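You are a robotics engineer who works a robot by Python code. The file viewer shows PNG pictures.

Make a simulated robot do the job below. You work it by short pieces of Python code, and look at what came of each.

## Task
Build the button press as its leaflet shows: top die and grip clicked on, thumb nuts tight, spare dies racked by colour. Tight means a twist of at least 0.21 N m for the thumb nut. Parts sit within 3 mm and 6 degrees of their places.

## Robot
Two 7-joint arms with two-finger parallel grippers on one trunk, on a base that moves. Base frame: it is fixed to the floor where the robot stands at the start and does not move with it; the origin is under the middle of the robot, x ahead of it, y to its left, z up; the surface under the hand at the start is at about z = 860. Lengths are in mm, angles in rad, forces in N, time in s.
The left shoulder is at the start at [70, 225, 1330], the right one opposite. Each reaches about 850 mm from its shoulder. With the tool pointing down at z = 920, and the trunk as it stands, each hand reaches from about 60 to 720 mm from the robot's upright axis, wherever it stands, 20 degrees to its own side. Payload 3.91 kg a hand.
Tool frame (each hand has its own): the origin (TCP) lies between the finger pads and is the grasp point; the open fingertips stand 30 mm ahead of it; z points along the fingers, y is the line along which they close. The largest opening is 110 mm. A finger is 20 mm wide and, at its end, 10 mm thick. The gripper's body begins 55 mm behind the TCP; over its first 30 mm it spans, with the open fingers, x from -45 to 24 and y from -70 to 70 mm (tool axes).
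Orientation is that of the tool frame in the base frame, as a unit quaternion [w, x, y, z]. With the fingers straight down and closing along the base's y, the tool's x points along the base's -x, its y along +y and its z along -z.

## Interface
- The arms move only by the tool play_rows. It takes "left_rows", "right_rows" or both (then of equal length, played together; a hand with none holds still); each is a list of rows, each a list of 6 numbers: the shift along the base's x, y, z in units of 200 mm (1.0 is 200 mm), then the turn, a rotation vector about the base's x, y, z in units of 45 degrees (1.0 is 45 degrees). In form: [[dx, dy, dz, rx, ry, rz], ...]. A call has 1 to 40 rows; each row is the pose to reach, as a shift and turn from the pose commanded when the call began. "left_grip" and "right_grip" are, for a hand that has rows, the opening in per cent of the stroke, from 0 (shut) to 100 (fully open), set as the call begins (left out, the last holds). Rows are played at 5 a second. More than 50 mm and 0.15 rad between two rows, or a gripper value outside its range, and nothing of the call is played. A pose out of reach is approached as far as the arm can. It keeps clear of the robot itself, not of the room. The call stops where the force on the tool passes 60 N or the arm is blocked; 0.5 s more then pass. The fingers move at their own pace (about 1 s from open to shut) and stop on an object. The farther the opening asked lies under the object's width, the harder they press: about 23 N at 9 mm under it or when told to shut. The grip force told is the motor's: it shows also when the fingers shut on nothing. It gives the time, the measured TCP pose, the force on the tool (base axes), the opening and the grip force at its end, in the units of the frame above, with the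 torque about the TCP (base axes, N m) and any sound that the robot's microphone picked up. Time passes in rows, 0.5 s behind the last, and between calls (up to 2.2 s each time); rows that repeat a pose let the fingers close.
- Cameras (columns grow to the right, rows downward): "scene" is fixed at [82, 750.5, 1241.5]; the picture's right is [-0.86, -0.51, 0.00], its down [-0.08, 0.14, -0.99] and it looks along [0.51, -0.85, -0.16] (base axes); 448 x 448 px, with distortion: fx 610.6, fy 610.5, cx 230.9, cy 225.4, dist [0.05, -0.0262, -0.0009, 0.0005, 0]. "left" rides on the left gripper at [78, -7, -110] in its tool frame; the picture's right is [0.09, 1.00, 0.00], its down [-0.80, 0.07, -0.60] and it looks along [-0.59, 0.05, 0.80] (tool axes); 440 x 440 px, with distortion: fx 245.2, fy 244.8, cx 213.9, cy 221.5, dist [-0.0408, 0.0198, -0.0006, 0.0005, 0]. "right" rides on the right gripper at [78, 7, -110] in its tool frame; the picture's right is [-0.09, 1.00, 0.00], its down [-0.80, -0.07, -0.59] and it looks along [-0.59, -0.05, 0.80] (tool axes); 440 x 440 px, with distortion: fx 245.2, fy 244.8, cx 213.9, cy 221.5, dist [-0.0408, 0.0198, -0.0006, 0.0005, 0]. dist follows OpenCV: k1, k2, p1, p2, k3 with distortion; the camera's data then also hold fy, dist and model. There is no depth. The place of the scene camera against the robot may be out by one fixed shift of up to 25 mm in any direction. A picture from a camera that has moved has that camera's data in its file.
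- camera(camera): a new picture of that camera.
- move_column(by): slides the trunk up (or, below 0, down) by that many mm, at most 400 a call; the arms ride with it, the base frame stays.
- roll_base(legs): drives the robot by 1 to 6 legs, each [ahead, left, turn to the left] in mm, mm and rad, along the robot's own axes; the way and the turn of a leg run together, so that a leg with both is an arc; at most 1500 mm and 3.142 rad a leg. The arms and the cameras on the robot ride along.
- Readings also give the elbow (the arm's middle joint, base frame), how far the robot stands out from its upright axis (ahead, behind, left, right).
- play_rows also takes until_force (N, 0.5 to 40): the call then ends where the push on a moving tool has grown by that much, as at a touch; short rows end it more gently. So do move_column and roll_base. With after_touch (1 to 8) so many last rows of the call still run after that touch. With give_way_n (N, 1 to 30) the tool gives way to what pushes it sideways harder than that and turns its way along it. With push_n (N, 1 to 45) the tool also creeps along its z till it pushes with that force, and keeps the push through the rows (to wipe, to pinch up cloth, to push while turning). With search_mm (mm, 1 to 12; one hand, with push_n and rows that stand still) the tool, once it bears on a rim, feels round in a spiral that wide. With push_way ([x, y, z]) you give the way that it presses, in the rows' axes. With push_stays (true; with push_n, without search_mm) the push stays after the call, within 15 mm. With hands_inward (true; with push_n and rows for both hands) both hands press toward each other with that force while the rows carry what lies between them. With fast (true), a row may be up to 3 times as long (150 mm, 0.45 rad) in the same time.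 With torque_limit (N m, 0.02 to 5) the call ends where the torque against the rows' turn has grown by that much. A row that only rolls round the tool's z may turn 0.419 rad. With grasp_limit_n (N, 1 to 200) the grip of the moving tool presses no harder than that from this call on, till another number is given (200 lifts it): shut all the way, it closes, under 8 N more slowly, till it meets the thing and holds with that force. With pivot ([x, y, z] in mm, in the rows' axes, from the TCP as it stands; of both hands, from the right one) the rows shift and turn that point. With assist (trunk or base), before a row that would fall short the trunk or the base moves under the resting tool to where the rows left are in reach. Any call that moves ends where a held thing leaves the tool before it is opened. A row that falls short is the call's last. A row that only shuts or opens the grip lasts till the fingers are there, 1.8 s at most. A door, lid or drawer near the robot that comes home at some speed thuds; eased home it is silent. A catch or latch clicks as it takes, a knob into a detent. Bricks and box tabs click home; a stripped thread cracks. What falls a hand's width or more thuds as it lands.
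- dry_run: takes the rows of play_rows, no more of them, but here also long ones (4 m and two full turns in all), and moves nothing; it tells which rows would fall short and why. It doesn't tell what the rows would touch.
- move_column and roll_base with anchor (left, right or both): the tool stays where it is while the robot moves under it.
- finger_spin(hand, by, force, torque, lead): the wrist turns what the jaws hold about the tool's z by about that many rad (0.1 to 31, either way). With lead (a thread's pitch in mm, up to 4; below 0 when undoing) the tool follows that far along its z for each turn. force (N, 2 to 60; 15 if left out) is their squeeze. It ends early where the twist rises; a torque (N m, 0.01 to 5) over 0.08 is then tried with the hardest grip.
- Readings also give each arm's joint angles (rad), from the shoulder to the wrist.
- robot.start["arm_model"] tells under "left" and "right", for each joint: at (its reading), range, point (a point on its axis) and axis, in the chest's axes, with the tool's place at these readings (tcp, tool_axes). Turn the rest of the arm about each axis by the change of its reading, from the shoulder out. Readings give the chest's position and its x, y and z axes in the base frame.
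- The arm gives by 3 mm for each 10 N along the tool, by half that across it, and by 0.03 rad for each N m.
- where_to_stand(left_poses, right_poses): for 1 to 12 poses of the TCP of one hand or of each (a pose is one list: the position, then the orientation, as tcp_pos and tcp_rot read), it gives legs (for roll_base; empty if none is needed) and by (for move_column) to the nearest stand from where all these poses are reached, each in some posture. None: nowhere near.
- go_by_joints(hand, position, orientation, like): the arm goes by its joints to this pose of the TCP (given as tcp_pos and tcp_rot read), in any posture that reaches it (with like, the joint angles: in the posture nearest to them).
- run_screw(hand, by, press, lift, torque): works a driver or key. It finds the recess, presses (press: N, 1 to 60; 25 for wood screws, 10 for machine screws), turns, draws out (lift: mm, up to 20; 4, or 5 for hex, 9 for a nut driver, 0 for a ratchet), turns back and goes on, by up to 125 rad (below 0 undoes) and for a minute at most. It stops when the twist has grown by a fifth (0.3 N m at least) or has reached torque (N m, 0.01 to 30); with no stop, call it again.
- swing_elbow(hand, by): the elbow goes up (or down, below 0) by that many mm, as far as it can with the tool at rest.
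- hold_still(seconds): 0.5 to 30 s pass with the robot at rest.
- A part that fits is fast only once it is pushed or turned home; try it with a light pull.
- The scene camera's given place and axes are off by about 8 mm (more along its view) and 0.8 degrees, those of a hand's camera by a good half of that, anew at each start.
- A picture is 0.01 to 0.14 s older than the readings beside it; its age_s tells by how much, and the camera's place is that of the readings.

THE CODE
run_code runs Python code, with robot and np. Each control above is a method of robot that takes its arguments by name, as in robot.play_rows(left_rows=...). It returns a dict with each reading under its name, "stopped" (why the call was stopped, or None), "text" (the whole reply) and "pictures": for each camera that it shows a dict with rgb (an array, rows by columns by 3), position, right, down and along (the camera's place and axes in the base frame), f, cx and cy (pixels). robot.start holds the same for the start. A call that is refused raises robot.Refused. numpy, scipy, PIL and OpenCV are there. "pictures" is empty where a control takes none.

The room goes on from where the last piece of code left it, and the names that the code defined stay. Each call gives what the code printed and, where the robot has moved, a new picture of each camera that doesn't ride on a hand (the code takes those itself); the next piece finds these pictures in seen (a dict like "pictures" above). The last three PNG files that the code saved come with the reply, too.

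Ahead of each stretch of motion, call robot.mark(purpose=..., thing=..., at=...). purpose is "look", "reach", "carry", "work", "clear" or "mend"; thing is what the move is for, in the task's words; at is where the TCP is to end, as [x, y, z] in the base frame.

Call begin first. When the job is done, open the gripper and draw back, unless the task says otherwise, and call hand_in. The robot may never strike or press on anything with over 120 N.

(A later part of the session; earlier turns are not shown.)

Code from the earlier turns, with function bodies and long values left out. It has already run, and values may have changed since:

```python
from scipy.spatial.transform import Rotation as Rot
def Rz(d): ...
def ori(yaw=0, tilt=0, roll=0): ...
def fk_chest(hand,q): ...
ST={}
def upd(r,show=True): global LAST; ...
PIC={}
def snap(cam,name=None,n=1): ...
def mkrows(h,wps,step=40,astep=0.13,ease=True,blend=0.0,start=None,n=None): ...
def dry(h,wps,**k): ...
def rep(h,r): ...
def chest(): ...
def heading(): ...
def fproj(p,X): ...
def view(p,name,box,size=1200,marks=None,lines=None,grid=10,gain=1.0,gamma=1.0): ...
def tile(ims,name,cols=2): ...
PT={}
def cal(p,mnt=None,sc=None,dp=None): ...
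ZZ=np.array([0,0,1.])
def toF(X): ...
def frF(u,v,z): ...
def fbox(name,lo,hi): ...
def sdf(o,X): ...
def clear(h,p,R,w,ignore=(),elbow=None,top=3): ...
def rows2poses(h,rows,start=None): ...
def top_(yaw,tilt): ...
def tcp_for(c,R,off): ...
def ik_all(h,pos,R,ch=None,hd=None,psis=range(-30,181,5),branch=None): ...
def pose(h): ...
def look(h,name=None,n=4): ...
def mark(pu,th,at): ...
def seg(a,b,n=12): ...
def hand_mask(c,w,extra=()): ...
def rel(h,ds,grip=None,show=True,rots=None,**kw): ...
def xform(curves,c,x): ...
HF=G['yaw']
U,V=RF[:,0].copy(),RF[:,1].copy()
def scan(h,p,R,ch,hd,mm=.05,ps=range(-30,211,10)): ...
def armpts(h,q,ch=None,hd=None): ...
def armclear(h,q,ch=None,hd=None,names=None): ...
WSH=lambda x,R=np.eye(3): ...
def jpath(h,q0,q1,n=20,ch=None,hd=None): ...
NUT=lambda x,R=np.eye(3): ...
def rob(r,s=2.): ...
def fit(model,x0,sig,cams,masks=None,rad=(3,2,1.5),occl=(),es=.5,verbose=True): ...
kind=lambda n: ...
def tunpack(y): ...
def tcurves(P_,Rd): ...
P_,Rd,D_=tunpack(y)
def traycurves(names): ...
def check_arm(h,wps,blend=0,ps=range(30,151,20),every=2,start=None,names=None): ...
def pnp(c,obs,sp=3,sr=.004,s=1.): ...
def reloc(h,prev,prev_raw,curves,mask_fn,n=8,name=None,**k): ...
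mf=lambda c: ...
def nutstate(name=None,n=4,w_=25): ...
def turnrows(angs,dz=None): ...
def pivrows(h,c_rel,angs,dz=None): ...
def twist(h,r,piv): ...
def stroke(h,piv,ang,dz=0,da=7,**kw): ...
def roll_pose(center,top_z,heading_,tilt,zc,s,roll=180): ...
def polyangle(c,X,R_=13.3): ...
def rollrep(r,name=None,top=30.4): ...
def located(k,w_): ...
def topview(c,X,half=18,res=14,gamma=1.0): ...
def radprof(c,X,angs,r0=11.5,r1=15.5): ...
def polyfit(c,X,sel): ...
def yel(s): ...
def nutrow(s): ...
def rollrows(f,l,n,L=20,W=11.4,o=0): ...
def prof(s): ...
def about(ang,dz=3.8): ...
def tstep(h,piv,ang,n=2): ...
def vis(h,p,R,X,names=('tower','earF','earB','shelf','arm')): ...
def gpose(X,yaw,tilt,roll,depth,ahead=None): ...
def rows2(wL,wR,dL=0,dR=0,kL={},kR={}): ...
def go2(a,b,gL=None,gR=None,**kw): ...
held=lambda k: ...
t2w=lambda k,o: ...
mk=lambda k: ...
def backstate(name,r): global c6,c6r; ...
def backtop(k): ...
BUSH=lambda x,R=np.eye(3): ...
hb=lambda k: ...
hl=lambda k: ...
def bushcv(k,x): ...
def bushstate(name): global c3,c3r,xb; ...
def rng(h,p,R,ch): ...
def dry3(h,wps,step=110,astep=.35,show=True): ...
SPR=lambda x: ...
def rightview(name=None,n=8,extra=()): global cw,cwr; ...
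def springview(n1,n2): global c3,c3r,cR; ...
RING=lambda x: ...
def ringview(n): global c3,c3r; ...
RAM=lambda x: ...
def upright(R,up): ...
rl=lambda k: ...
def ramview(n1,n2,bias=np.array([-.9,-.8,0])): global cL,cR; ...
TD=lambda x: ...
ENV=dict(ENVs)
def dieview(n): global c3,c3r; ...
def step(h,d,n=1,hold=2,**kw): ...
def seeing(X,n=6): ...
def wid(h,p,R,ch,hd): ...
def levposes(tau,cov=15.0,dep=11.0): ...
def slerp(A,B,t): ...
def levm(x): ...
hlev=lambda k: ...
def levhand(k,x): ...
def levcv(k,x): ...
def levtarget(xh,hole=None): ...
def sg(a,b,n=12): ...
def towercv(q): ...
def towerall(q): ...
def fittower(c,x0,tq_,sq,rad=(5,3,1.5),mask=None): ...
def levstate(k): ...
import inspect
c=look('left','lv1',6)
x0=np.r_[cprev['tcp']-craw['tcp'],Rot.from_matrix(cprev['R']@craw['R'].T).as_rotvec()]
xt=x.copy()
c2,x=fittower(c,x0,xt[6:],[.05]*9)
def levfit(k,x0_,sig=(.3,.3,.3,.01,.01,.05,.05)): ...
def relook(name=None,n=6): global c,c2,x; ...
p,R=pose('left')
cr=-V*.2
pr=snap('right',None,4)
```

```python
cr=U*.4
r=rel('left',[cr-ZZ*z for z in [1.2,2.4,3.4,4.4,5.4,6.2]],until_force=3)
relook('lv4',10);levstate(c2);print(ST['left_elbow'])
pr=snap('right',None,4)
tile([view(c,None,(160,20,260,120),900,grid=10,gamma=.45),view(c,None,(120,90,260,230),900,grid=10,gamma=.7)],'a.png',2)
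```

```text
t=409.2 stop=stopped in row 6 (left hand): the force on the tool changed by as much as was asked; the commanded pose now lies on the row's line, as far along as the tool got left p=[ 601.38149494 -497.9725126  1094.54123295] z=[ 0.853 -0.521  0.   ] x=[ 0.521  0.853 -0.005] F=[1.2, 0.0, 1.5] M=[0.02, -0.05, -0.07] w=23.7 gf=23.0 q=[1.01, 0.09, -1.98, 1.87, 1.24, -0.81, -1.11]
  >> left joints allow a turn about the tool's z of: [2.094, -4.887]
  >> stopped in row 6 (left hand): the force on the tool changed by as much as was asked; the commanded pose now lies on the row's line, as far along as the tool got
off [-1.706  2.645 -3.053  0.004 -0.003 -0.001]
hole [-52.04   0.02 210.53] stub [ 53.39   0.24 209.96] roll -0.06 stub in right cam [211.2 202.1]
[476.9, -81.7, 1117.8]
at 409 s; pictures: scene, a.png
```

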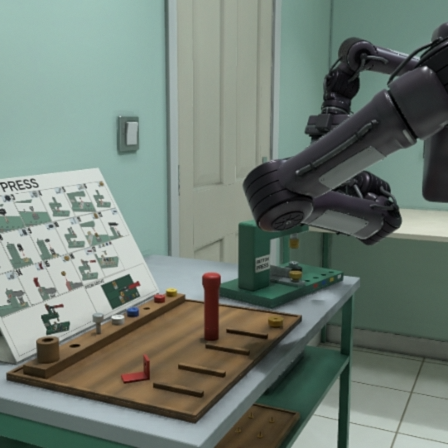

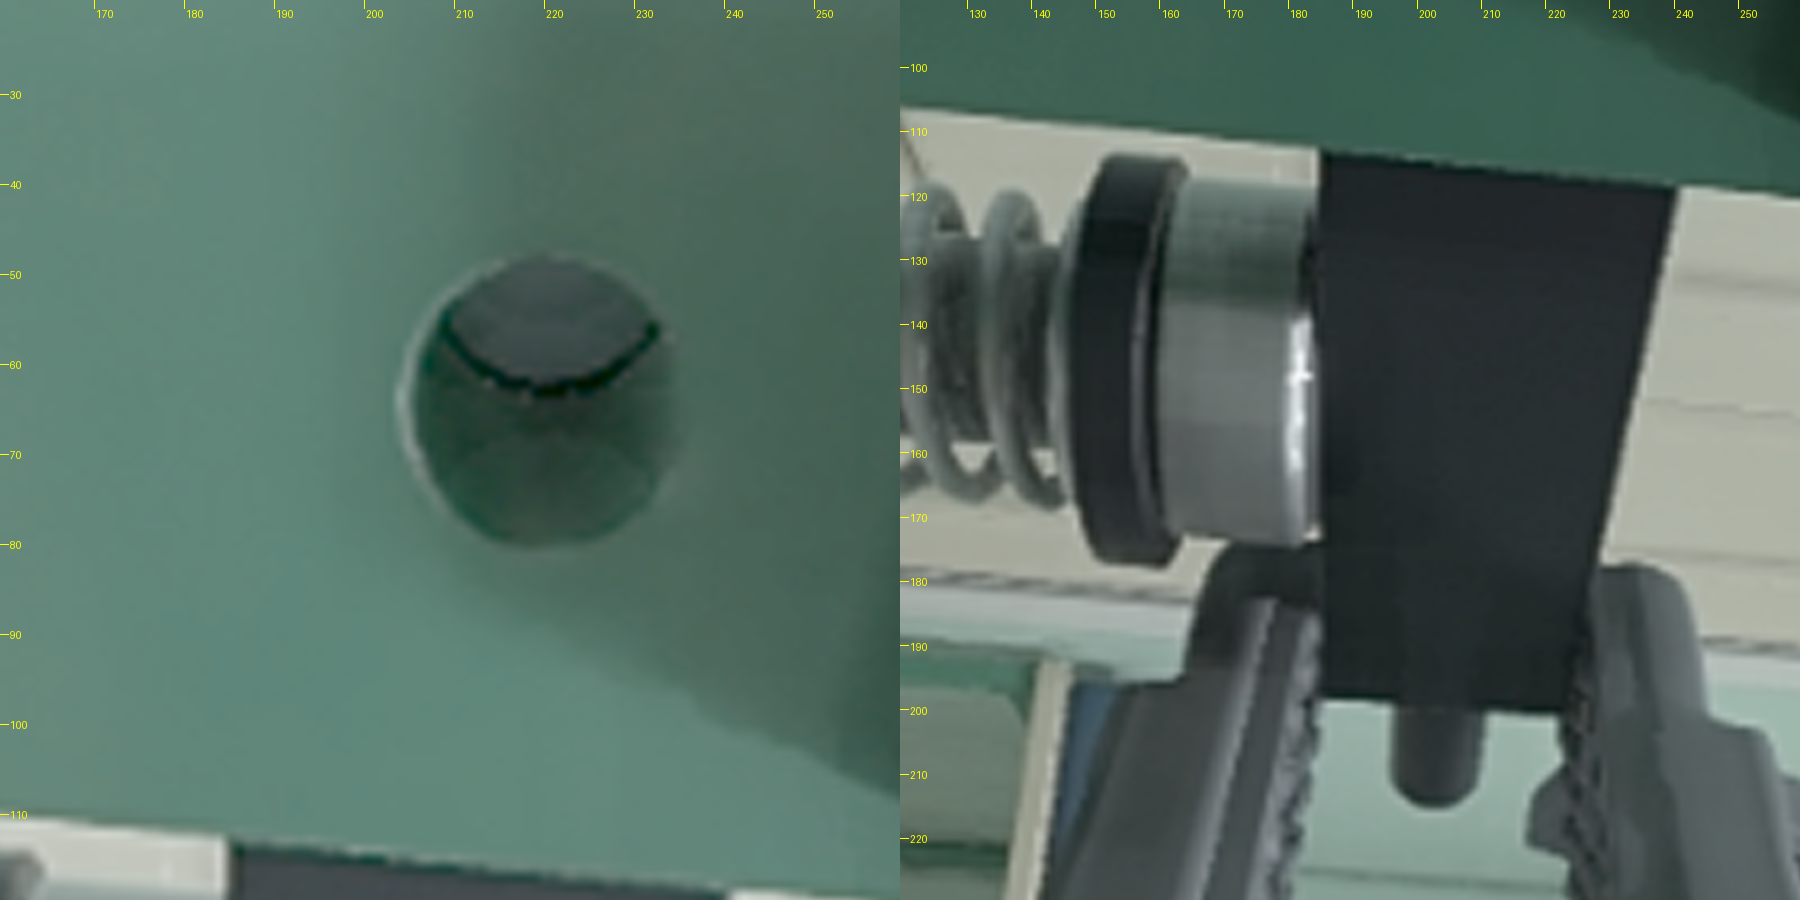

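```python
p,R=pose('left');mark('clear','lever',p-R[:,2]*45)
r=rel('left',[ZZ*.4]*4,grip=28.5)
relook('lv5',10);levstate(c2)
tile([view(c,None,(160,20,260,120),900,grid=10,gamma=.45),view(c,None,(120,90,260,230),900,grid=10,gamma=.7)],'a.png',2)
```

```text
t=410.6 stop=None left p=[ 601.7983095  -498.01172409 1094.66512185] z=[ 0.857 -0.516  0.004] x=[ 0.516  0.857 -0.009] F=[0.0, 0.4, 0.6] M=[-0.01, -0.02, 0.04] w=28.5 gf=0.0 q=[1.0, 0.08, -1.98, 1.87, 1.26, -0.81, -1.12]
  >> left joints allow a turn about the tool's z of: [2.269, -4.887]
off [-2.418  2.194 -2.661  0.003 -0.004  0.001]
hole [-51.86  -0.64 210.71] stub [ 53.56   0.5  210.71] roll -0.31 stub in right cam [210.9 202.8]
at 411 s; pictures: scene, a.png
```

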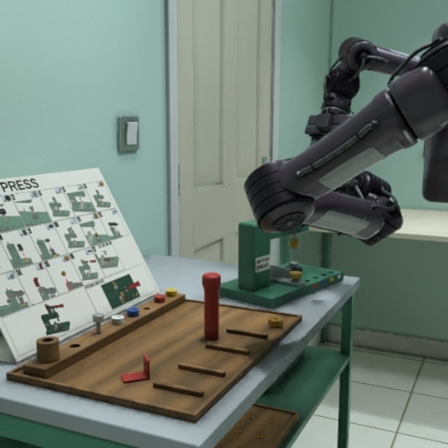

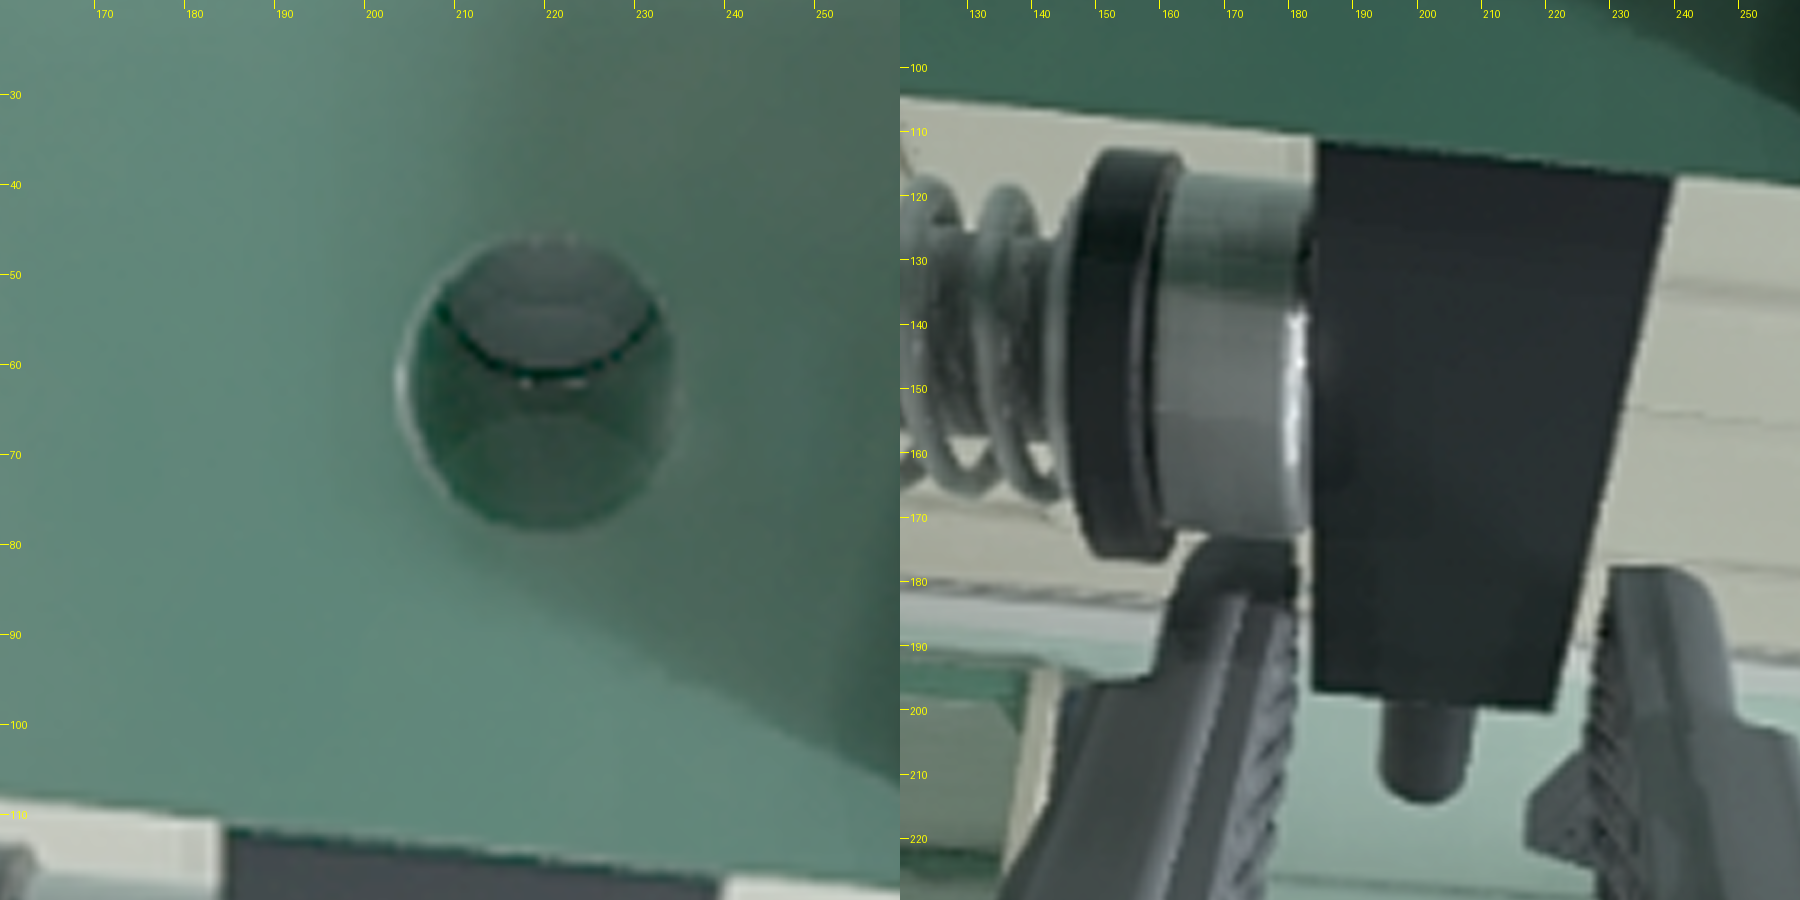

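```python
for k in ['pin','keeper','post','holder','grey','rail','leaflet','white']: print(k,ENV[k])
PINX=np.array([742.1,42.9,913.9])
print(seeing(np.array([PINX,PINX-ZZ*30]),8))
```

```text
pin ('c', array([742.35026409,  42.93118018, 897.12588917]), 8, np.float64(16.125889170289497))
keeper ('c', array([600. , 125. , 881.5]), 22, 15.5)
post ('c', array([730.20862626, 161.70031071, 897.        ]), 15, 16.0)
holder ('c', array([ 629.94132883, -479.53011621,  889.63013897]), 20, np.float64(8.0))
grey ('c', array([ 629.94132883, -479.53011621,  903.63013897]), 11, np.float64(6.0))
rail ('b', array([747.3,  -8. , 873.5]), array([[ 0.99470282, -0.10279254,  0.        ],
       [ 0.10279254,  0.99470282,  0.        ],
       [ 0.        ,  0.        ,  1.        ]]), array([ 20.3, 207. ,   8. ]))
leaflet ('b', array([889.21987566, -49.42480942, 993.95579315]), array([[ 0.08163366, -0.47447441,  0.87647588],
       [-0.99666166, -0.03993783,  0.0712075 ],
       [ 0.00121841, -0.87936284, -0.47615073]]), array([207., 149.,   2.]))
white ('c', array([747.59786314, -11.84739132, 887.25      ]), 11, 6.25)
[(173, 'g_holder'), (181, 'g_spring'), (182, 'L44'), (201, 'g_fence'), (213, 'L43'), (218, 'L11'), (255, 'L17'), (264, 'R5')]
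at 411 s; pictures: none, as the robot has not moved
```

```python
fbox('lever',(-65.5,-6.3,198.3),(34.5,6.3,222.6));fbox('stub',(34.5,-4.5,206),(53.5,4.5,215))
t15=np.radians(15);pd_t=np.array([np.sin(t15),0,np.cos(t15)]);po_t=np.array([1,0,24.5])
for yaw in range(-180,180,30):
    R_=ori(yaw,15,0);p_=tcp_for(PINX,R_,po_t);s=ik_all('left',p_,R_,psis=range(30,151,20),branch='A')
    print(yaw,rng('left',p_,R_,None),[(q[0],q[1][4:].round(2).tolist()) for q in s if q[0] in(50,90)],clear('left',p_,R_,32,('pin',),top=2))
Rpl=top_(HF,75);ppl=tcp_for(frF(-51.95,-27.1,210.9),Rpl,po_t)
for back in (0,50):
    p_=ppl-V*back;print(p_,rng('left',p_,Rpl,None),[(q[0],q[1].round(2).tolist()) for q in ik_all('left',p_,Rpl,psis=range(30,151,20),branch='A')],clear('left',p_,Rpl,17))
p,R=pose('left');print([(q[0],q[1].round(2).tolist()) for q in ik_all('left',p,R,psis=range(30,151,20),branch='A')])
```

```text
-180 - [] [(17.0, 'cam', 'leaflet'), (21.9, 'finger', 'white')]
-150 - [] [(23.6, 'finger', 'white'), (24.8, 'finger', 'rail')]
-120 -10..-10  [] [(24.8, 'finger', 'rail'), (28.5, 'finger', 'white')]
-90 -20..-10 120..140  [] [(24.8, 'finger', 'rail'), (37.5, 'finger', 'white')]
-60 -20..-10 90..140  [(90, [-1.42, -0.11, 0.51])] [(24.8, 'finger', 'rail'), (32.5, 'finger', 'white')]
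-30 -20..-10 80..130  [(90, [-1.29, -0.18, 1.15])] [(24.3, 'finger', 'white'), (24.8, 'finger', 'rail')]
0 80..130  [(90, [-1.27, -0.33, 1.75])] [(23.5, 'finger', 'white'), (24.8, 'finger', 'rail')]
30 90..140  [(90, [-1.35, -0.46, 2.34])] [(21.8, 'finger', 'white'), (24.8, 'finger', 'rail')]
60 10..10 100..100  [] [(24.8, 'finger', 'rail'), (29.8, 'finger', 'white')]
90 10..20 120..150  [] [(24.8, 'finger', 'rail'), (39.7, 'finger', 'white')]
120 10..20 150..150  [] [(24.8, 'finger', 'rail'), (34.3, 'finger', 'white')]
150 10..10  [] [(23.8, 'finger', 'white'), (24.8, 'finger', 'rail')]
[ 587.81182685 -420.13856528 1097.90527975] -20..0 60..120  [(70, [1.08, 0.13, -1.52, 2.08, -1.01, -1.8, -0.73]), (90, [1.44, 0.15, -1.91, 2.14, -0.03, -1.72, -1.26]), (110, [1.7, -0.07, -2.27, 2.09, 0.96, -1.79, -1.79])] [(2.3, 'finger', 'earF'), (7.7, 'finger', 'tower'), (7.9, 'finger', 'shelf')]
[ 538.44593867 -412.20073914 1097.90527975] -20..-10 70..110  [(70, [1.11, 0.15, -1.66, 2.22, -0.71, -1.91, -0.92]), (90, [1.45, 0.1, -1.98, 2.24, 0.02, -1.87, -1.23]), (110, [1.73, -0.11, -2.25, 2.22, 0.74, -1.92, -1.55])] [(40.9, 'finger', 'shelf'), (52.3, 'finger', 'earF'), (52.5, 'finger', 'st3')]
[(30, [0.45, 0.14, -1.49, 1.91, 0.88, -0.5, -1.45]), (50, [0.75, 0.14, -1.75, 1.89, 1.08, -0.65, -1.26]), (70, [1.04, 0.07, -2.0, 1.86, 1.26, -0.83, -1.08]), (90, [1.3, -0.05, -2.23, 1.83, 1.41, -1.02, -0.91])]
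at 411 s; pictures: none, as the robot has not moved
```

```python
def fkw(h,q,ch=None):
    ch=chest() if ch is None else np.array(ch,float);C=Rz(heading());p_,R_,_,_=fk_chest(h,q);return ch+C@p_,C@R_
def ikn(h,p_,R_,psi,ch=None):
    s=ik_all(h,p_,R_,ch,None,[psi],'A');return s[0][1] if s else None
def jwps(h,A,B,n=6,ch=None):
    """A,B=(p,R,psi); poses on the way by joint interpolation, with the positions as they fall"""
    qa,qb=ikn(h,*A,ch=ch),ikn(h,*B,ch=ch);assert qa is not None and qb is not None,(qa,qb)
    return [fkw(h,qa+(qb-qa)*t,ch) for t in np.arange(1,n)/n]+[(B[0],B[1])]
p,R=pose('left')
pb=p-R[:,2]*48-R[:,0]*2
Rk=ori(-35,15,0);pk=tcp_for(PINX,Rk,po_t);ph=pk+ZZ*45
W=jwps('left',(pb,R,70),(ph,Rk,105),8)
for p_,R_ in W: print(p_.round(),R_[:,2].round(2),R_[:,0].round(2),rng('left',p_,R_,None),clear('left',p_,R_,30,top=1))
```

```text
Traceback (most recent call last):
  File "code220", line 12, in <module>
    W=jwps('left',(pb,R,70),(ph,Rk,105),8)
  File "code220", line 7, in jwps
    qa,qb=ikn(h,*A,ch=ch),ikn(h,*B,ch=ch);assert qa is not None and qb is not None,(qa,qb)
                                                 ^^^^^^^^^^^^^^^^^^^^^^^^^^^^^^^^^
AssertionError: (None, array([ 1.50820121,  0.93294532, -1.62307582,  1.27793464, -1.21593533,  0.08445105,  1.22424976]))
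at 411 s; pictures: none, as the robot has not moved
```

```python
for d in (0,20,35,48,60):
    pb=p-R[:,2]*d-R[:,0]*2*min(1,d/20);print(d,toF(pb).round(),rng('left',pb,R,None),[(q[0],q[1].round(2).tolist()) for q in ik_all('left',pb,R,psis=range(30,151,20),branch='A')][1:4],clear('left',pb,R,31,top=2))
```

```text
0 [ 23. -25. 213.] -20..90 140..140  [(50, [0.75, 0.14, -1.75, 1.89, 1.08, -0.65, -1.26]), (70, [1.04, 0.07, -2.0, 1.86, 1.26, -0.83, -1.08]), (90, [1.3, -0.05, -2.23, 1.83, 1.41, -1.02, -0.91])] [(0.6, 'finger', 'lever'), (4.5, 'finger', 'ringP')]
20 [ 17. -44. 213.] -20..70  [(50, [0.75, 0.15, -1.8, 1.94, 1.16, -0.65, -1.32]), (70, [1.03, 0.07, -2.05, 1.91, 1.36, -0.83, -1.17])] [(6.3, 'finger', 'lever'), (7.0, 'finger', 'ringP')]
35 [ 12. -58. 213.] -20..60  [(50, [0.74, 0.16, -1.84, 1.98, 1.22, -0.64, -1.36]), (70, [1.03, 0.07, -2.08, 1.95, 1.44, -0.82, -1.23])] [(13.7, 'finger', 'ringP'), (16.2, 'finger', 'ramH')]
48 [  7. -70. 213.] -20..60 120..120  [(50, [0.74, 0.17, -1.87, 2.01, 1.27, -0.63, -1.4])] [(23.4, 'finger', 'ringP'), (25.9, 'finger', 'ramH')]
60 [  2. -81. 213.] -20..50 110..140  [(50, [0.74, 0.18, -1.9, 2.05, 1.32, -0.62, -1.44]), (110, [1.53, -0.16, -1.97, 2.04, -1.39, -1.79, 1.73]), (130, [1.89, -0.24, -2.21, 2.13, -0.42, -1.65, 1.2])] [(33.7, 'finger', 'ringP'), (36.3, 'finger', 'ramH')]
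at 411 s; pictures: none, as the robot has not moved
```

```python
pb=p-R[:,2]*40-R[:,0]*2
W=jwps('left',(pb,R,58),(ph,Rk,105),10)
for p_,R_ in W: print(p_.round(),R_[:,2].round(2),R_[:,0].round(2),rng('left',p_,R_,None),clear('left',p_,R_,30,top=1))
wps=[(pb,R)]+W
r=dry('left',wps,step=45,astep=.14)
```

```text
[ 598. -486. 1084.] [ 0.81 -0.59  0.04] [0.59 0.81 0.01] -20..100  [(-3.8, 'finger', 'lever')]
[ 633. -483. 1061.] [ 0.76 -0.65 -0.  ] [0.65 0.76 0.02] -20..120  [(-10.5, 'finger', 'springP')]
[ 672. -464. 1030.] [ 0.71 -0.69 -0.1 ] [ 0.7   0.72 -0.02] -20..120  [(-18.9, 'finger', 'arm')]
[ 713. -426.  997.] [ 0.68 -0.69 -0.24] [ 0.69  0.72 -0.09] -20..120  [(-20.2, 'body', 'column')]
[ 751. -368.  968.] [ 0.65 -0.64 -0.41] [ 0.63  0.76 -0.19] -20..130  [(-20.6, 'body', 'column')]
[ 781. -293.  947.] [ 0.62 -0.54 -0.57] [ 0.47  0.83 -0.29] -20..130  [(26.4, 'body', 'arm')]
[ 798. -207.  938.] [ 0.56 -0.42 -0.71] [ 0.22  0.91 -0.36] -20..130  [(17.5, 'finger', 'yellow')]
[ 797. -116.  942.] [ 0.48 -0.3  -0.83] [-0.11  0.91 -0.39] -20..130  [(18.9, 'finger', 'leaflet')]
[776. -29. 958.] [ 0.36 -0.2  -0.91] [-0.48  0.8  -0.36] -20..-20 60..130  [(30.1, 'finger', 'blue')]
[738.  46. 983.] [ 0.21 -0.15 -0.97] [-0.79  0.55 -0.26] -20..0 90..130  [(39.0, 'finger', 'pin')]
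21 every row is in reach
at 411 s; pictures: scene
```

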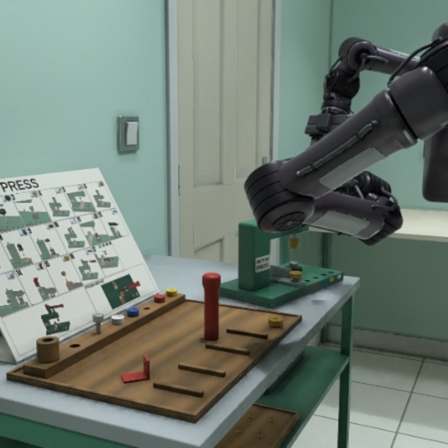

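```python
def showpath(h,wps,w,start=None,ignore=(),blend=.8,step=45,astep=.14,ps=range(30,131,20),every=2):
    rows=mkrows(h,wps,step,astep,False,blend,start)
    for p_,R_ in rows2poses(h,rows,start)[::-1][::every][::-1]:
        s=ik_all(h,p_,R_,psis=ps,branch='A')
        print(p_.round(),rng(h,p_,R_,None),[(q[0],*q[1][4:].round(1).tolist(),armclear(h,q[1])[0]) for q in s if q[0] in(50,70,90,110)],clear(h,p_,R_,w,ignore,top=1))
wps=[(pb,R),([556,-420,1100],W[2][1]),([585,-320,1090],W[4][1]),([665,-180,1065],W[6][1]),([730,-20,1020],W[8][1]),(ph+ZZ*5,Rk)]
showpath('left',wps,30)
r=dry('left',wps,step=45,astep=.14,blend=.8)
```

```text
[ 560. -444. 1098.] -20..90  [(50, 0.9, -0.6, -1.2, 150), (70, 1.1, -0.7, -1.1, 141), (90, 1.3, -0.9, -0.9, 169)] [(23.6, 'finger', 'shelf')]
[ 570. -372. 1095.] -20..110  [(50, 0.1, -0.7, -0.8, 189), (70, 0.3, -0.7, -0.6, 188), (90, 0.6, -0.7, -0.4, 186), (110, 0.8, -0.8, -0.2, 186)] [(20.1, 'finger', 'shelf')]
[ 597. -300. 1086.] -10..110  [(50, -0.7, -0.7, -0.2, 190), (70, -0.4, -0.6, 0.0, 198), (90, -0.2, -0.6, 0.2, 202), (110, 0.1, -0.6, 0.3, 201)] [(36.0, 'finger', 'arm')]
[ 635. -232. 1074.] 30..110  [(50, -1.1, -0.6, 0.2, 185), (70, -0.9, -0.5, 0.4, 184), (90, -0.6, -0.4, 0.5, 183), (110, -0.3, -0.4, 0.7, 183)] [(47.4, 'finger', 'arm')]
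[ 670. -166. 1061.] -20..-10 50..120  [(50, -1.4, -0.5, 0.5, 180), (70, -1.1, -0.4, 0.6, 180), (90, -0.8, -0.3, 0.7, 180), (110, -0.5, -0.2, 0.9, 180)] [(95.5, 'body', 'grip')]
[ 695. -107. 1044.] -20..0 60..120  [(70, -1.3, -0.4, 0.7, 179), (90, -1.0, -0.2, 0.9, 179), (110, -0.7, -0.1, 1.0, 180)] [(82.0, 'body', 'grip')]
[ 719.  -47. 1028.] -20..-10 70..120  [(70, -1.4, -0.4, 0.8, 187), (90, -1.2, -0.1, 1.0, 187), (110, -0.9, 0.0, 1.1, 188)] [(88.2, 'body', 'grip')]
[ 733.    3. 1009.] -20..0 80..130  [(90, -1.3, -0.1, 1.0, 199), (110, -1.0, 0.1, 1.2, 200)] [(68.9, 'finger', 'pin')]
[738.  46. 988.] -20..0 90..130  [(90, -1.4, -0.1, 1.1, 195), (110, -1.2, 0.2, 1.3, 195)] [(43.9, 'finger', 'pin')]
19 every row is in reach
at 411 s; pictures: scene
```

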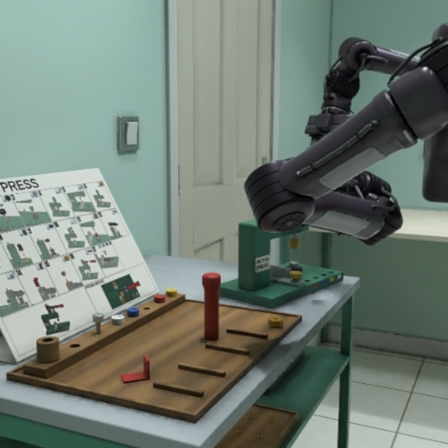

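```python
def torows(h,poses,start=None):
    p0,R0=start or pose(h)
    return [[float(v) for v in np.r_[(p_-p0)/200,Rot.from_matrix(R_@R0.T).as_rotvec()/(np.pi/4)]] for p_,R_ in poses]
def path(h,wps,start=None,step=42,astep=.135,blend=.8,ease=True):
    st=start or pose(h);return rows2poses(h,mkrows(h,wps,step,astep,ease,blend,st),st)
def chk(h,poses,w,ignore=(),top=4,pts=None,start=None):
    best={};prev=start or pose(h)
    for p_,R_ in poses:
        for t in (1/3,2/3,1):
            pp_=prev[0]+(p_-prev[0])*t;RR=slerp(prev[1],R_,t)
            L_=clear(h,pp_,RR,w,ignore)
            if pts is not None: L_+=[(round(float(sdf(o,pp_+pts@RR.T).min()),1),'held',n) for n,o in ENV.items() if n not in ignore]
            for d,g,n in L_:
                if (g,n) not in best or d<best[g,n][0]: best[g,n]=(d,g,n,pp_.round().tolist())
        prev=(p_,R_)
    print(len(poses),'clear',sorted(best.values())[:top])
def dryp(h,poses):
    t=robot.dry_run(**{h+'_rows':torows(h,poses)})['text'];print(t[:400]);return t.startswith('every')
def play(h,poses,grip=None,**kw):
    a={h+'_rows':torows(h,poses)}
    if grip is not None: a[h+'_grip']=float(np.clip(grip/1.1,0,100))
    r=robot.play_rows(**a,**kw);upd(r,False);rep(h,r);return r
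p,R=pose('left')
P1=[(p-R[:,2]*d-R[:,0]*2*min(1,d/15),R) for d in (5,15,30)]
P2=path('left',[(pb-R[:,2]*5,R),([552,-420,1100],W[2][1]),([580,-320,1090],W[4][1]),([665,-180,1065],W[6][1]),([730,-20,1020],W[8][1]),(pk+ZZ*62,Rk)],start=P1[-1])
PP=P1+P2+[(pk+ZZ*42,Rk),(pk+ZZ*28,Rk)]
chk('left',PP[2:],31,start=PP[1],top=6)
if dryp('left',PP):
    mark('reach','pin',pk);r=play('left',PP,grip=31)
    c=look('left','pin1',6);view(c,'a.png',(100,40,340,280),900,grid=20,marks=fproj(c,np.array([PINX,PINX-ZZ*10,PINX-ZZ*33])))
```

```text
22 clear [(6.3, 'finger', 'lever', [584.0, -489.0, 1095.0]), (7.0, 'finger', 'ringP', [584.0, -489.0, 1095.0]), (9.3, 'finger', 'ramH', [584.0, -489.0, 1095.0]), (17.5, 'finger', 'shelf', [561.0, -388.0, 1097.0]), (18.2, 'finger', 'springP', [571.0, -480.0, 1095.0]), (22.9, 'finger', 'pin', [738.0, 46.0, 966.0])]
every row is in reach
t=416.4 stop=None left p=[737.04037036  46.36699627 965.42152666] z=[ 0.215 -0.154 -0.964] x=[-0.789  0.554 -0.265] F=[0.0, 0.6, 0.1] M=[0.02, 0.01, 0.01] w=30.6 gf=0.1 q=[1.53, 0.95, -1.71, 1.31, -1.14, 0.11, 1.25]
  >> left joints allow a turn about the tool's z of: [4.538, -1.92]
at 416 s; pictures: scene, a.png
```

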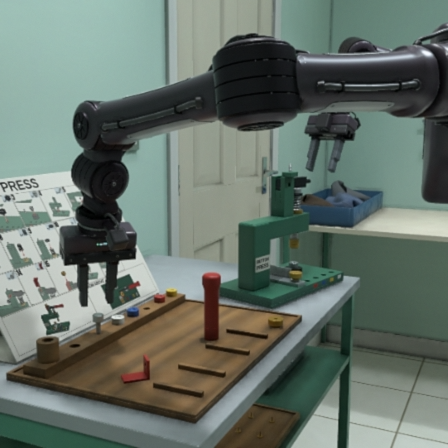

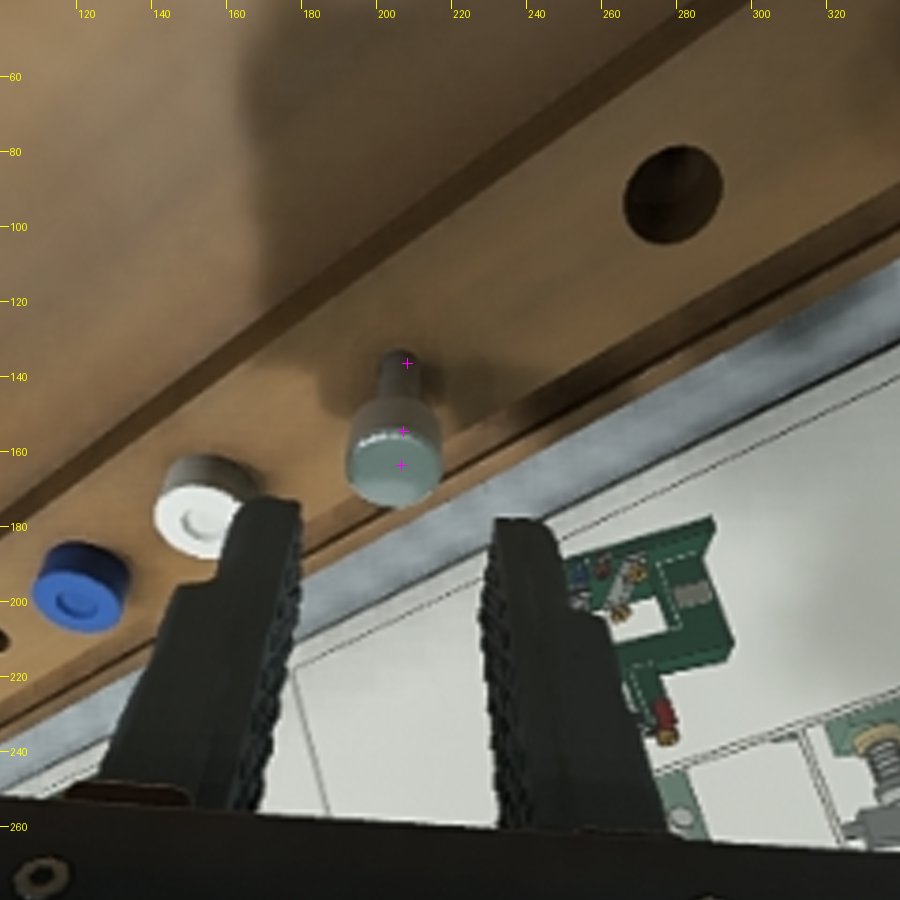

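```python
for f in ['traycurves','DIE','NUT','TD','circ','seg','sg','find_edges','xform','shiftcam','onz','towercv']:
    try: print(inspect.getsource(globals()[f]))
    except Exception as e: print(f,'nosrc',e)
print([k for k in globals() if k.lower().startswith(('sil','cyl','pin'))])
view(c,'a.png',(175,115,245,185),900,grid=10,gamma=.7)
```

```text
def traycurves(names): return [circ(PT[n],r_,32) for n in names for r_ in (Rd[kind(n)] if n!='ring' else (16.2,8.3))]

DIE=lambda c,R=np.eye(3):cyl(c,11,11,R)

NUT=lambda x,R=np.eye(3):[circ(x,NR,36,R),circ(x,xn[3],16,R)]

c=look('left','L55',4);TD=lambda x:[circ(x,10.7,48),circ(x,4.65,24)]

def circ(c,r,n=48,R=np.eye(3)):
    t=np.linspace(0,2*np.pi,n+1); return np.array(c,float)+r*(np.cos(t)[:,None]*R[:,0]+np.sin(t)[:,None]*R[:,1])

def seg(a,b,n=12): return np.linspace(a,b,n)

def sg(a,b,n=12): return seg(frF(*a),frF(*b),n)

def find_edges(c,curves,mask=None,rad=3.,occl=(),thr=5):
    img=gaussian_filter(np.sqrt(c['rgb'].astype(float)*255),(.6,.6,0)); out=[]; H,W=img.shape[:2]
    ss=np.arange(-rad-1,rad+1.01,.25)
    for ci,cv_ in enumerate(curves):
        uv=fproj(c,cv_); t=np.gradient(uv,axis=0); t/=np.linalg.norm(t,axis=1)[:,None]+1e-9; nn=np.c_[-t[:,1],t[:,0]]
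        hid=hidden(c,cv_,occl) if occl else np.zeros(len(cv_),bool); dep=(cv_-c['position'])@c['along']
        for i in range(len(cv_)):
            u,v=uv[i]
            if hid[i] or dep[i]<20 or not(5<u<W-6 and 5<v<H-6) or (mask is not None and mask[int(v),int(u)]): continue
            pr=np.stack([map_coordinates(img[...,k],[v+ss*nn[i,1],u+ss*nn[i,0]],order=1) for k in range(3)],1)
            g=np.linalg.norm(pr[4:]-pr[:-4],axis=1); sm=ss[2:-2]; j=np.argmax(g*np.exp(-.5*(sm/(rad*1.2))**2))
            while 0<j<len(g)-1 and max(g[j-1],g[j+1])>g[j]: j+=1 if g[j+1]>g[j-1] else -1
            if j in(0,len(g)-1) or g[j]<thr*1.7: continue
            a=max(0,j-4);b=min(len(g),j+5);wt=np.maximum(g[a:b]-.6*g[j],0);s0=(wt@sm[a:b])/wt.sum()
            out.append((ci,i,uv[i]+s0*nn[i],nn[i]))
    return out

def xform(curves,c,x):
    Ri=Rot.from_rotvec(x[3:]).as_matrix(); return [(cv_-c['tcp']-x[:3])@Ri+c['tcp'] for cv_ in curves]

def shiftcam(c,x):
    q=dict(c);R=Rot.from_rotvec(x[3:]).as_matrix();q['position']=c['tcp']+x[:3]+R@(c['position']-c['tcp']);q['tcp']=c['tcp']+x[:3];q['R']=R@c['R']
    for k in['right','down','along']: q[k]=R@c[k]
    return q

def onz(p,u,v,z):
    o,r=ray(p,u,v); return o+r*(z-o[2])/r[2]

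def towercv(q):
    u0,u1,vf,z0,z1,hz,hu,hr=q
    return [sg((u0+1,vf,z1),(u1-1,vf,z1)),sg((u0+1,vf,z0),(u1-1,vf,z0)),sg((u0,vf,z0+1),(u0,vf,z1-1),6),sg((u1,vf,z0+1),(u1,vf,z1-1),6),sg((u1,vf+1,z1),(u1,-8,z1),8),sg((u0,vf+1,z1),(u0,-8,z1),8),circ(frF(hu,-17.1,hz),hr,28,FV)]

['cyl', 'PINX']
at 416 s; pictures: a.png
```

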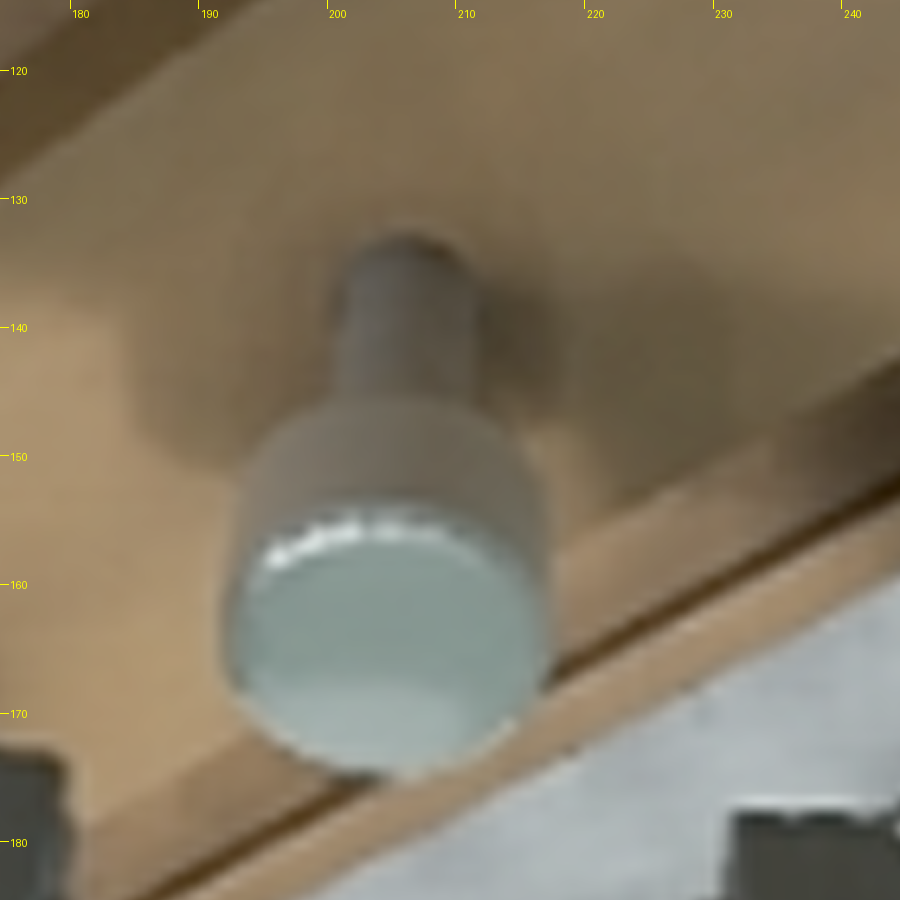

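```python
print({k:np.round(v,1) for k,v in PT.items()},Rd)
def silcv(cam,o,a,r_,s0,s1,n=8):
    """the two outline lines of a cylinder with axis o+a*s"""
    d=cam-o;d=d-a*(d@a);L=np.linalg.norm(d);e=d/L;f=np.cross(a,e);cs=r_/L;sn=np.sqrt(1-cs*cs)
    return [seg(o+a*s0+r_*(e*cs+s*f*sn),o+a*s1+r_*(e*cs+s*f*sn),n) for s in(-1,1)]
def arc(cam,o,a,r_,near=True,half=80,n=16):
    d=cam-o;d=d-a*(d@a);e=d/np.linalg.norm(d)*(1 if near else -1);f=np.cross(a,e);t=np.radians(np.linspace(-half,half,n))
    return o+r_*(np.cos(t)[:,None]*e+np.sin(t)[:,None]*f)
def pincv(cam,X,rh=8.4,hh=10,rs=4,a=-ZZ):
    return [arc(cam,X+a*.5,a,rh-.2,False,85,20),arc(cam,X+a*hh,a,rh,True,75,16)]+silcv(cam,X,a,rh,1.5,hh-1,6)+silcv(cam,X,a,rs,hh+10,hh+21,6)
m=hand_mask(c,30.6)
tc=traycurves(['white','blue'])
xx=fit(lambda q:xform(tc,c,q),np.zeros(6),[1.5]*3+[.002]*3,[c],[m],rad=(4,2,1.5))
cs_=[c]+[cal(PIC[k]) for k in('g_holder','g_spring','L44')]
xp=fit(lambda q:pincv(c['position'],q[:3],q[3],q[4],q[5]),[741.5,44,913.9,8.4,10,4],[2,2,.5,.5,1,.3],[c],[m],rad=(3,2,1.5))
view(c,'a.png',(100,115,245,215),1200,grid=10,gamma=.7,lines=[fproj(c,q) for q in pincv(c['position'],xp[:3],*xp[3:])+xform(tc,c,xx)])
```

```text
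{'aBR': array([ 648.2, -506. , 1021.5]), 'aFR': array([ 604.9, -499.5, 1021.5]), 'aFRlow': array([ 604.9, -499.5,  983.1]), 'bBR': array([ 689.3, -584.9,  880.1]), 'bFL': array([ 587.1, -280.3,  880.1]), 'bFLlow': array([ 586.6, -281. ,  861.1]), 'bFR': array([ 542.2, -561.7,  880.1]), 'bFRlow': array([ 542.2, -561.7,  860.2]), 'blue': array([752.5, -57.6, 893.5]), 'bore': array([ 630.2, -479.4, 1021.5]), 'bush': array([ 644.8, -127.6,  909.2]), 'e1': array([ 607.3, -436.2, 1118.1]), 'e6': array([ 658.3, -412. , 1108.7]), 'fc1': array([628.5, -82.3, 873.1]), 'fc2': array([657.8, -84.4, 873.2]), 'fc3': array([638.6,  57.3, 873.2]), 'fc4': array([668.2,  55.3, 873.2]), 'fh1': array([644.5, -67.7, 873.2]), 'fh2': array([652.4,  40.1, 873.2]), 'grey': array([ 758.7, -103.9,  892.3]), 'grip': array([593.4, -70.5, 975.2]), 'h1': array([ 565.5, -544.3,  880.1]), 'h2': array([ 570.8, -510.6,  880.1]), 'h3': array([ 576.1, -476.9,  880.1]), 'h4': array([ 581.6, -443.2,  880.1]), 'holder': array([735.8, 102.6, 897.5]), 'hole': array([ 630.3, -479.4,  880.1]), 'k1': array([604.2, 143.9, 869. ]), 'k2': array([622.2, 128.8, 869. ]), 'lev1': array([503.6,  40.9, 884.8]), 'lev2': array([492.7, 140.3, 884.8]), 'lev3': array([515.7, 142.5, 884.8]), 'lev4': array([527.1,  43.1, 884.8]), 'levh': array([506.4, 125.4, 884.8]), 'lf115_105': array([ 906.2,   50.7, 1030. ]), 'lf115_135': array([ 891.2,   48.9, 1003.6]), 'lf115_165': array([876.3,  47.1, 977.5]), 'lf115_255': array([829.9,  40.8, 901.3]), 'lf145_105': array([ 909.3,   20.7, 1029.7]), 'lf145_135': array([ 893.9,   17.7, 1003.2]), 'lf145_165': array([879.4,  16.5, 976.9]), 'lf175_135': array([ 897.4,  -12.1, 1003.1]), 'lf175_195': array([864.2, -15.3, 952.5]), 'lf175_225': array([849.6, -16.6, 926.8]), 'lf205_105': array([ 915.9,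  -39.7, 1029.1]), 'lf205_135': array([ 901. ,  -42.4, 1002.7]), 'lf205_165': array([885.8, -43.6, 976.2]), 'lf205_195': array([867.3, -44.9, 952.2]), 'lf205_45': array([ 946.5,  -36.6, 1082.7]), 'lf205_75': array([ 931.2,  -38.2, 1055.8]), 'lf235_105': array([ 918.9,  -70.2, 1029. ]), 'lf235_135': array([ 904.1,  -72.8, 1002.5]), 'lf25_225': array([835.8, 129.8, 927.7]), 'lf265_105': array([ 922.4, -100.8, 1028.4]), 'lf265_165': array([ 892.1, -103.5,  975.3]), 'lf295_105': array([ 924.8, -131.5, 1028.6]), 'lf295_135': array([ 910.4, -132.9, 1001.4]), 'lf55_225': array([839.2, 101.3, 926.8]), 'lf85_225': array([841.6,  71.6, 927.1]), 'lf85_255': array([826.8,  69.7, 902. ]), 'nutA': array([ 527.6, -179.6,  880.1]), 'nutB': array([ 576.1, -142.2,  880.1]), 'nutC': array([548.8, -65. , 879.9]), 'pin': array([742.1,  42.9, 913.9]), 'pinhole': array([ 621.3, -426. , 1091. ]), 'ram': array([729.9, 162.3, 988.7]), 'red': array([ 762.2, -149.2,  893.5]), 'ring': array([ 685. , -199.4,  870.6]), 'spring': array([703.8,  39.4, 896.9]), 'st1': array([ 589.3, -397. ,  905.7]), 'st3': array([ 620.2, -425.5, 1135.8]), 'tdie': array([576. , -10.4, 884.9]), 'trBL': array([767.9, 206.9, 868.5]), 'trBR': array([ 813.5, -220.8,  868.5]), 'trFL': array([464. , 174.6, 868.5]), 'trFR': array([ 509.4, -253.2,  868.5]), 'w1': array([ 721.7, -138.8,  870.7]), 'w2': array([707. , -72.8, 870.7]), 'white': array([747.6, -11.8, 893.5]), 'yellow': array([ 767.1, -195. ,  893.5])} {'w': array([9.04646557, 3.45676234]), 'die': array([10.90801024,  5.28264627]), 'ring': array([16.74698379,  7.45002012]), 'bush': array([16.86757369,  8.37650257]), 'tdie': array([10.66383391,  4.63536326]), 'nut': array([13.44160369,  3.15620887]), 'pin': array([8.62306726]), 'spring': array([11.18401888]), 'ram': array([13.58126883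])}
fit n 65 med 0.15 x [ 0.327  1.434 -0.993  0.     0.    -0.   ] sd [0.601 0.886 0.89  0.002 0.002 0.002]
fit n 55 med 0.17 x [742.574  40.724 914.098   8.998  10.805   4.063] sd [0.406 0.296 0.489 0.148 0.653 0.195]
at 416 s; pictures: a.png
```

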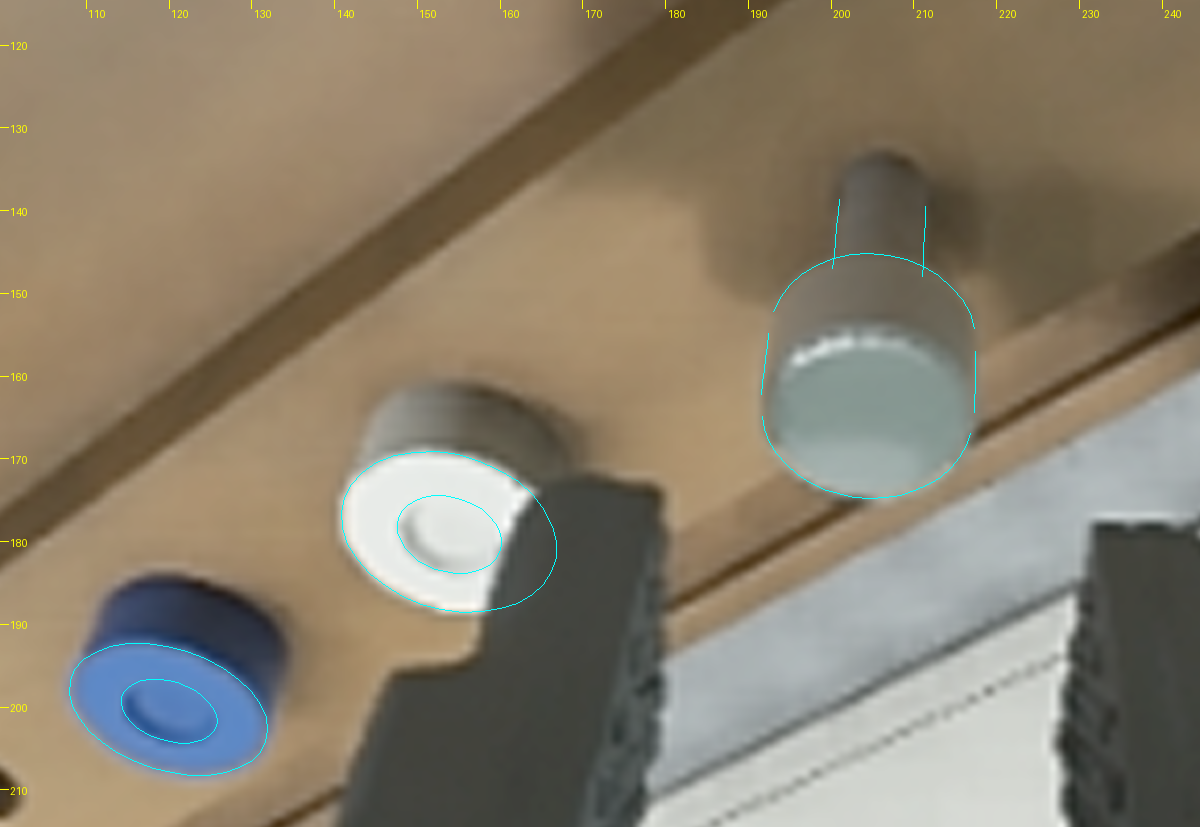

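```python
xp=fit(lambda q:pincv(c['position'],q[:3],q[3],q[4],q[5]),[742.5,41,914.6,8.9,10.3,4],[2,2,.1,.5,1,.3],[c],[m],rad=(2,1.5))
po_t=np.array([1,0,24.0])
p,R=pose('left');tg=tcp_for(xp[:3],Rk,po_t)+(p-c['tcp']);d=tg-p;print(d)
mark('reach','pin',tg)
PP=[(p+d*[1,1,0]*min(1,t*2)+d*[0,0,1]*t,Rk) for t in(.25,.6,.88,1,1)]
r=play('left',PP,grip=27)
c=look('left','pin2',6)
xq=fit(lambda q:pincv(c['position'],q[:3],xp[3],xp[4],4),xp[:3],[2,2,1.0],[c],[hand_mask(c,27)],rad=(3,2,1.5))
print('pin top in tool',c['R'].T@(xq-c['tcp']))
view(c,'a.png',(150,110,270,230),900,grid=10,gamma=.7,lines=[fproj(c,q) for q in pincv(c['position'],xq,*xp[3:])])
```

```text
fit n 55 med 0.15 x [742.308  40.904 914.601   8.981  10.911   4.056] sd [0.264 0.204 0.1   0.144 0.65  0.195]
[  0.95691055  -2.37676119 -27.35368454]
t=417.5 stop=None left p=[739.88166606  43.79915872 937.74925339] z=[ 0.21  -0.147 -0.967] x=[-0.791  0.555 -0.256] F=[0.0, -0.3, -0.3] M=[0.01, -0.01, 0.0] w=26.6 gf=0.1 q=[1.48, 0.92, -1.72, 1.27, -1.09, 0.09, 1.24]
  >> left joints allow a turn about the tool's z of: [4.538, -1.92]
fit n 54 med 0.21 x [744.203  41.28  915.106] sd [0.586 0.398 0.724]
pin top in tool [ 1.36195917  0.28108374 23.39205759]
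at 418 s; pictures: scene, a.png
```

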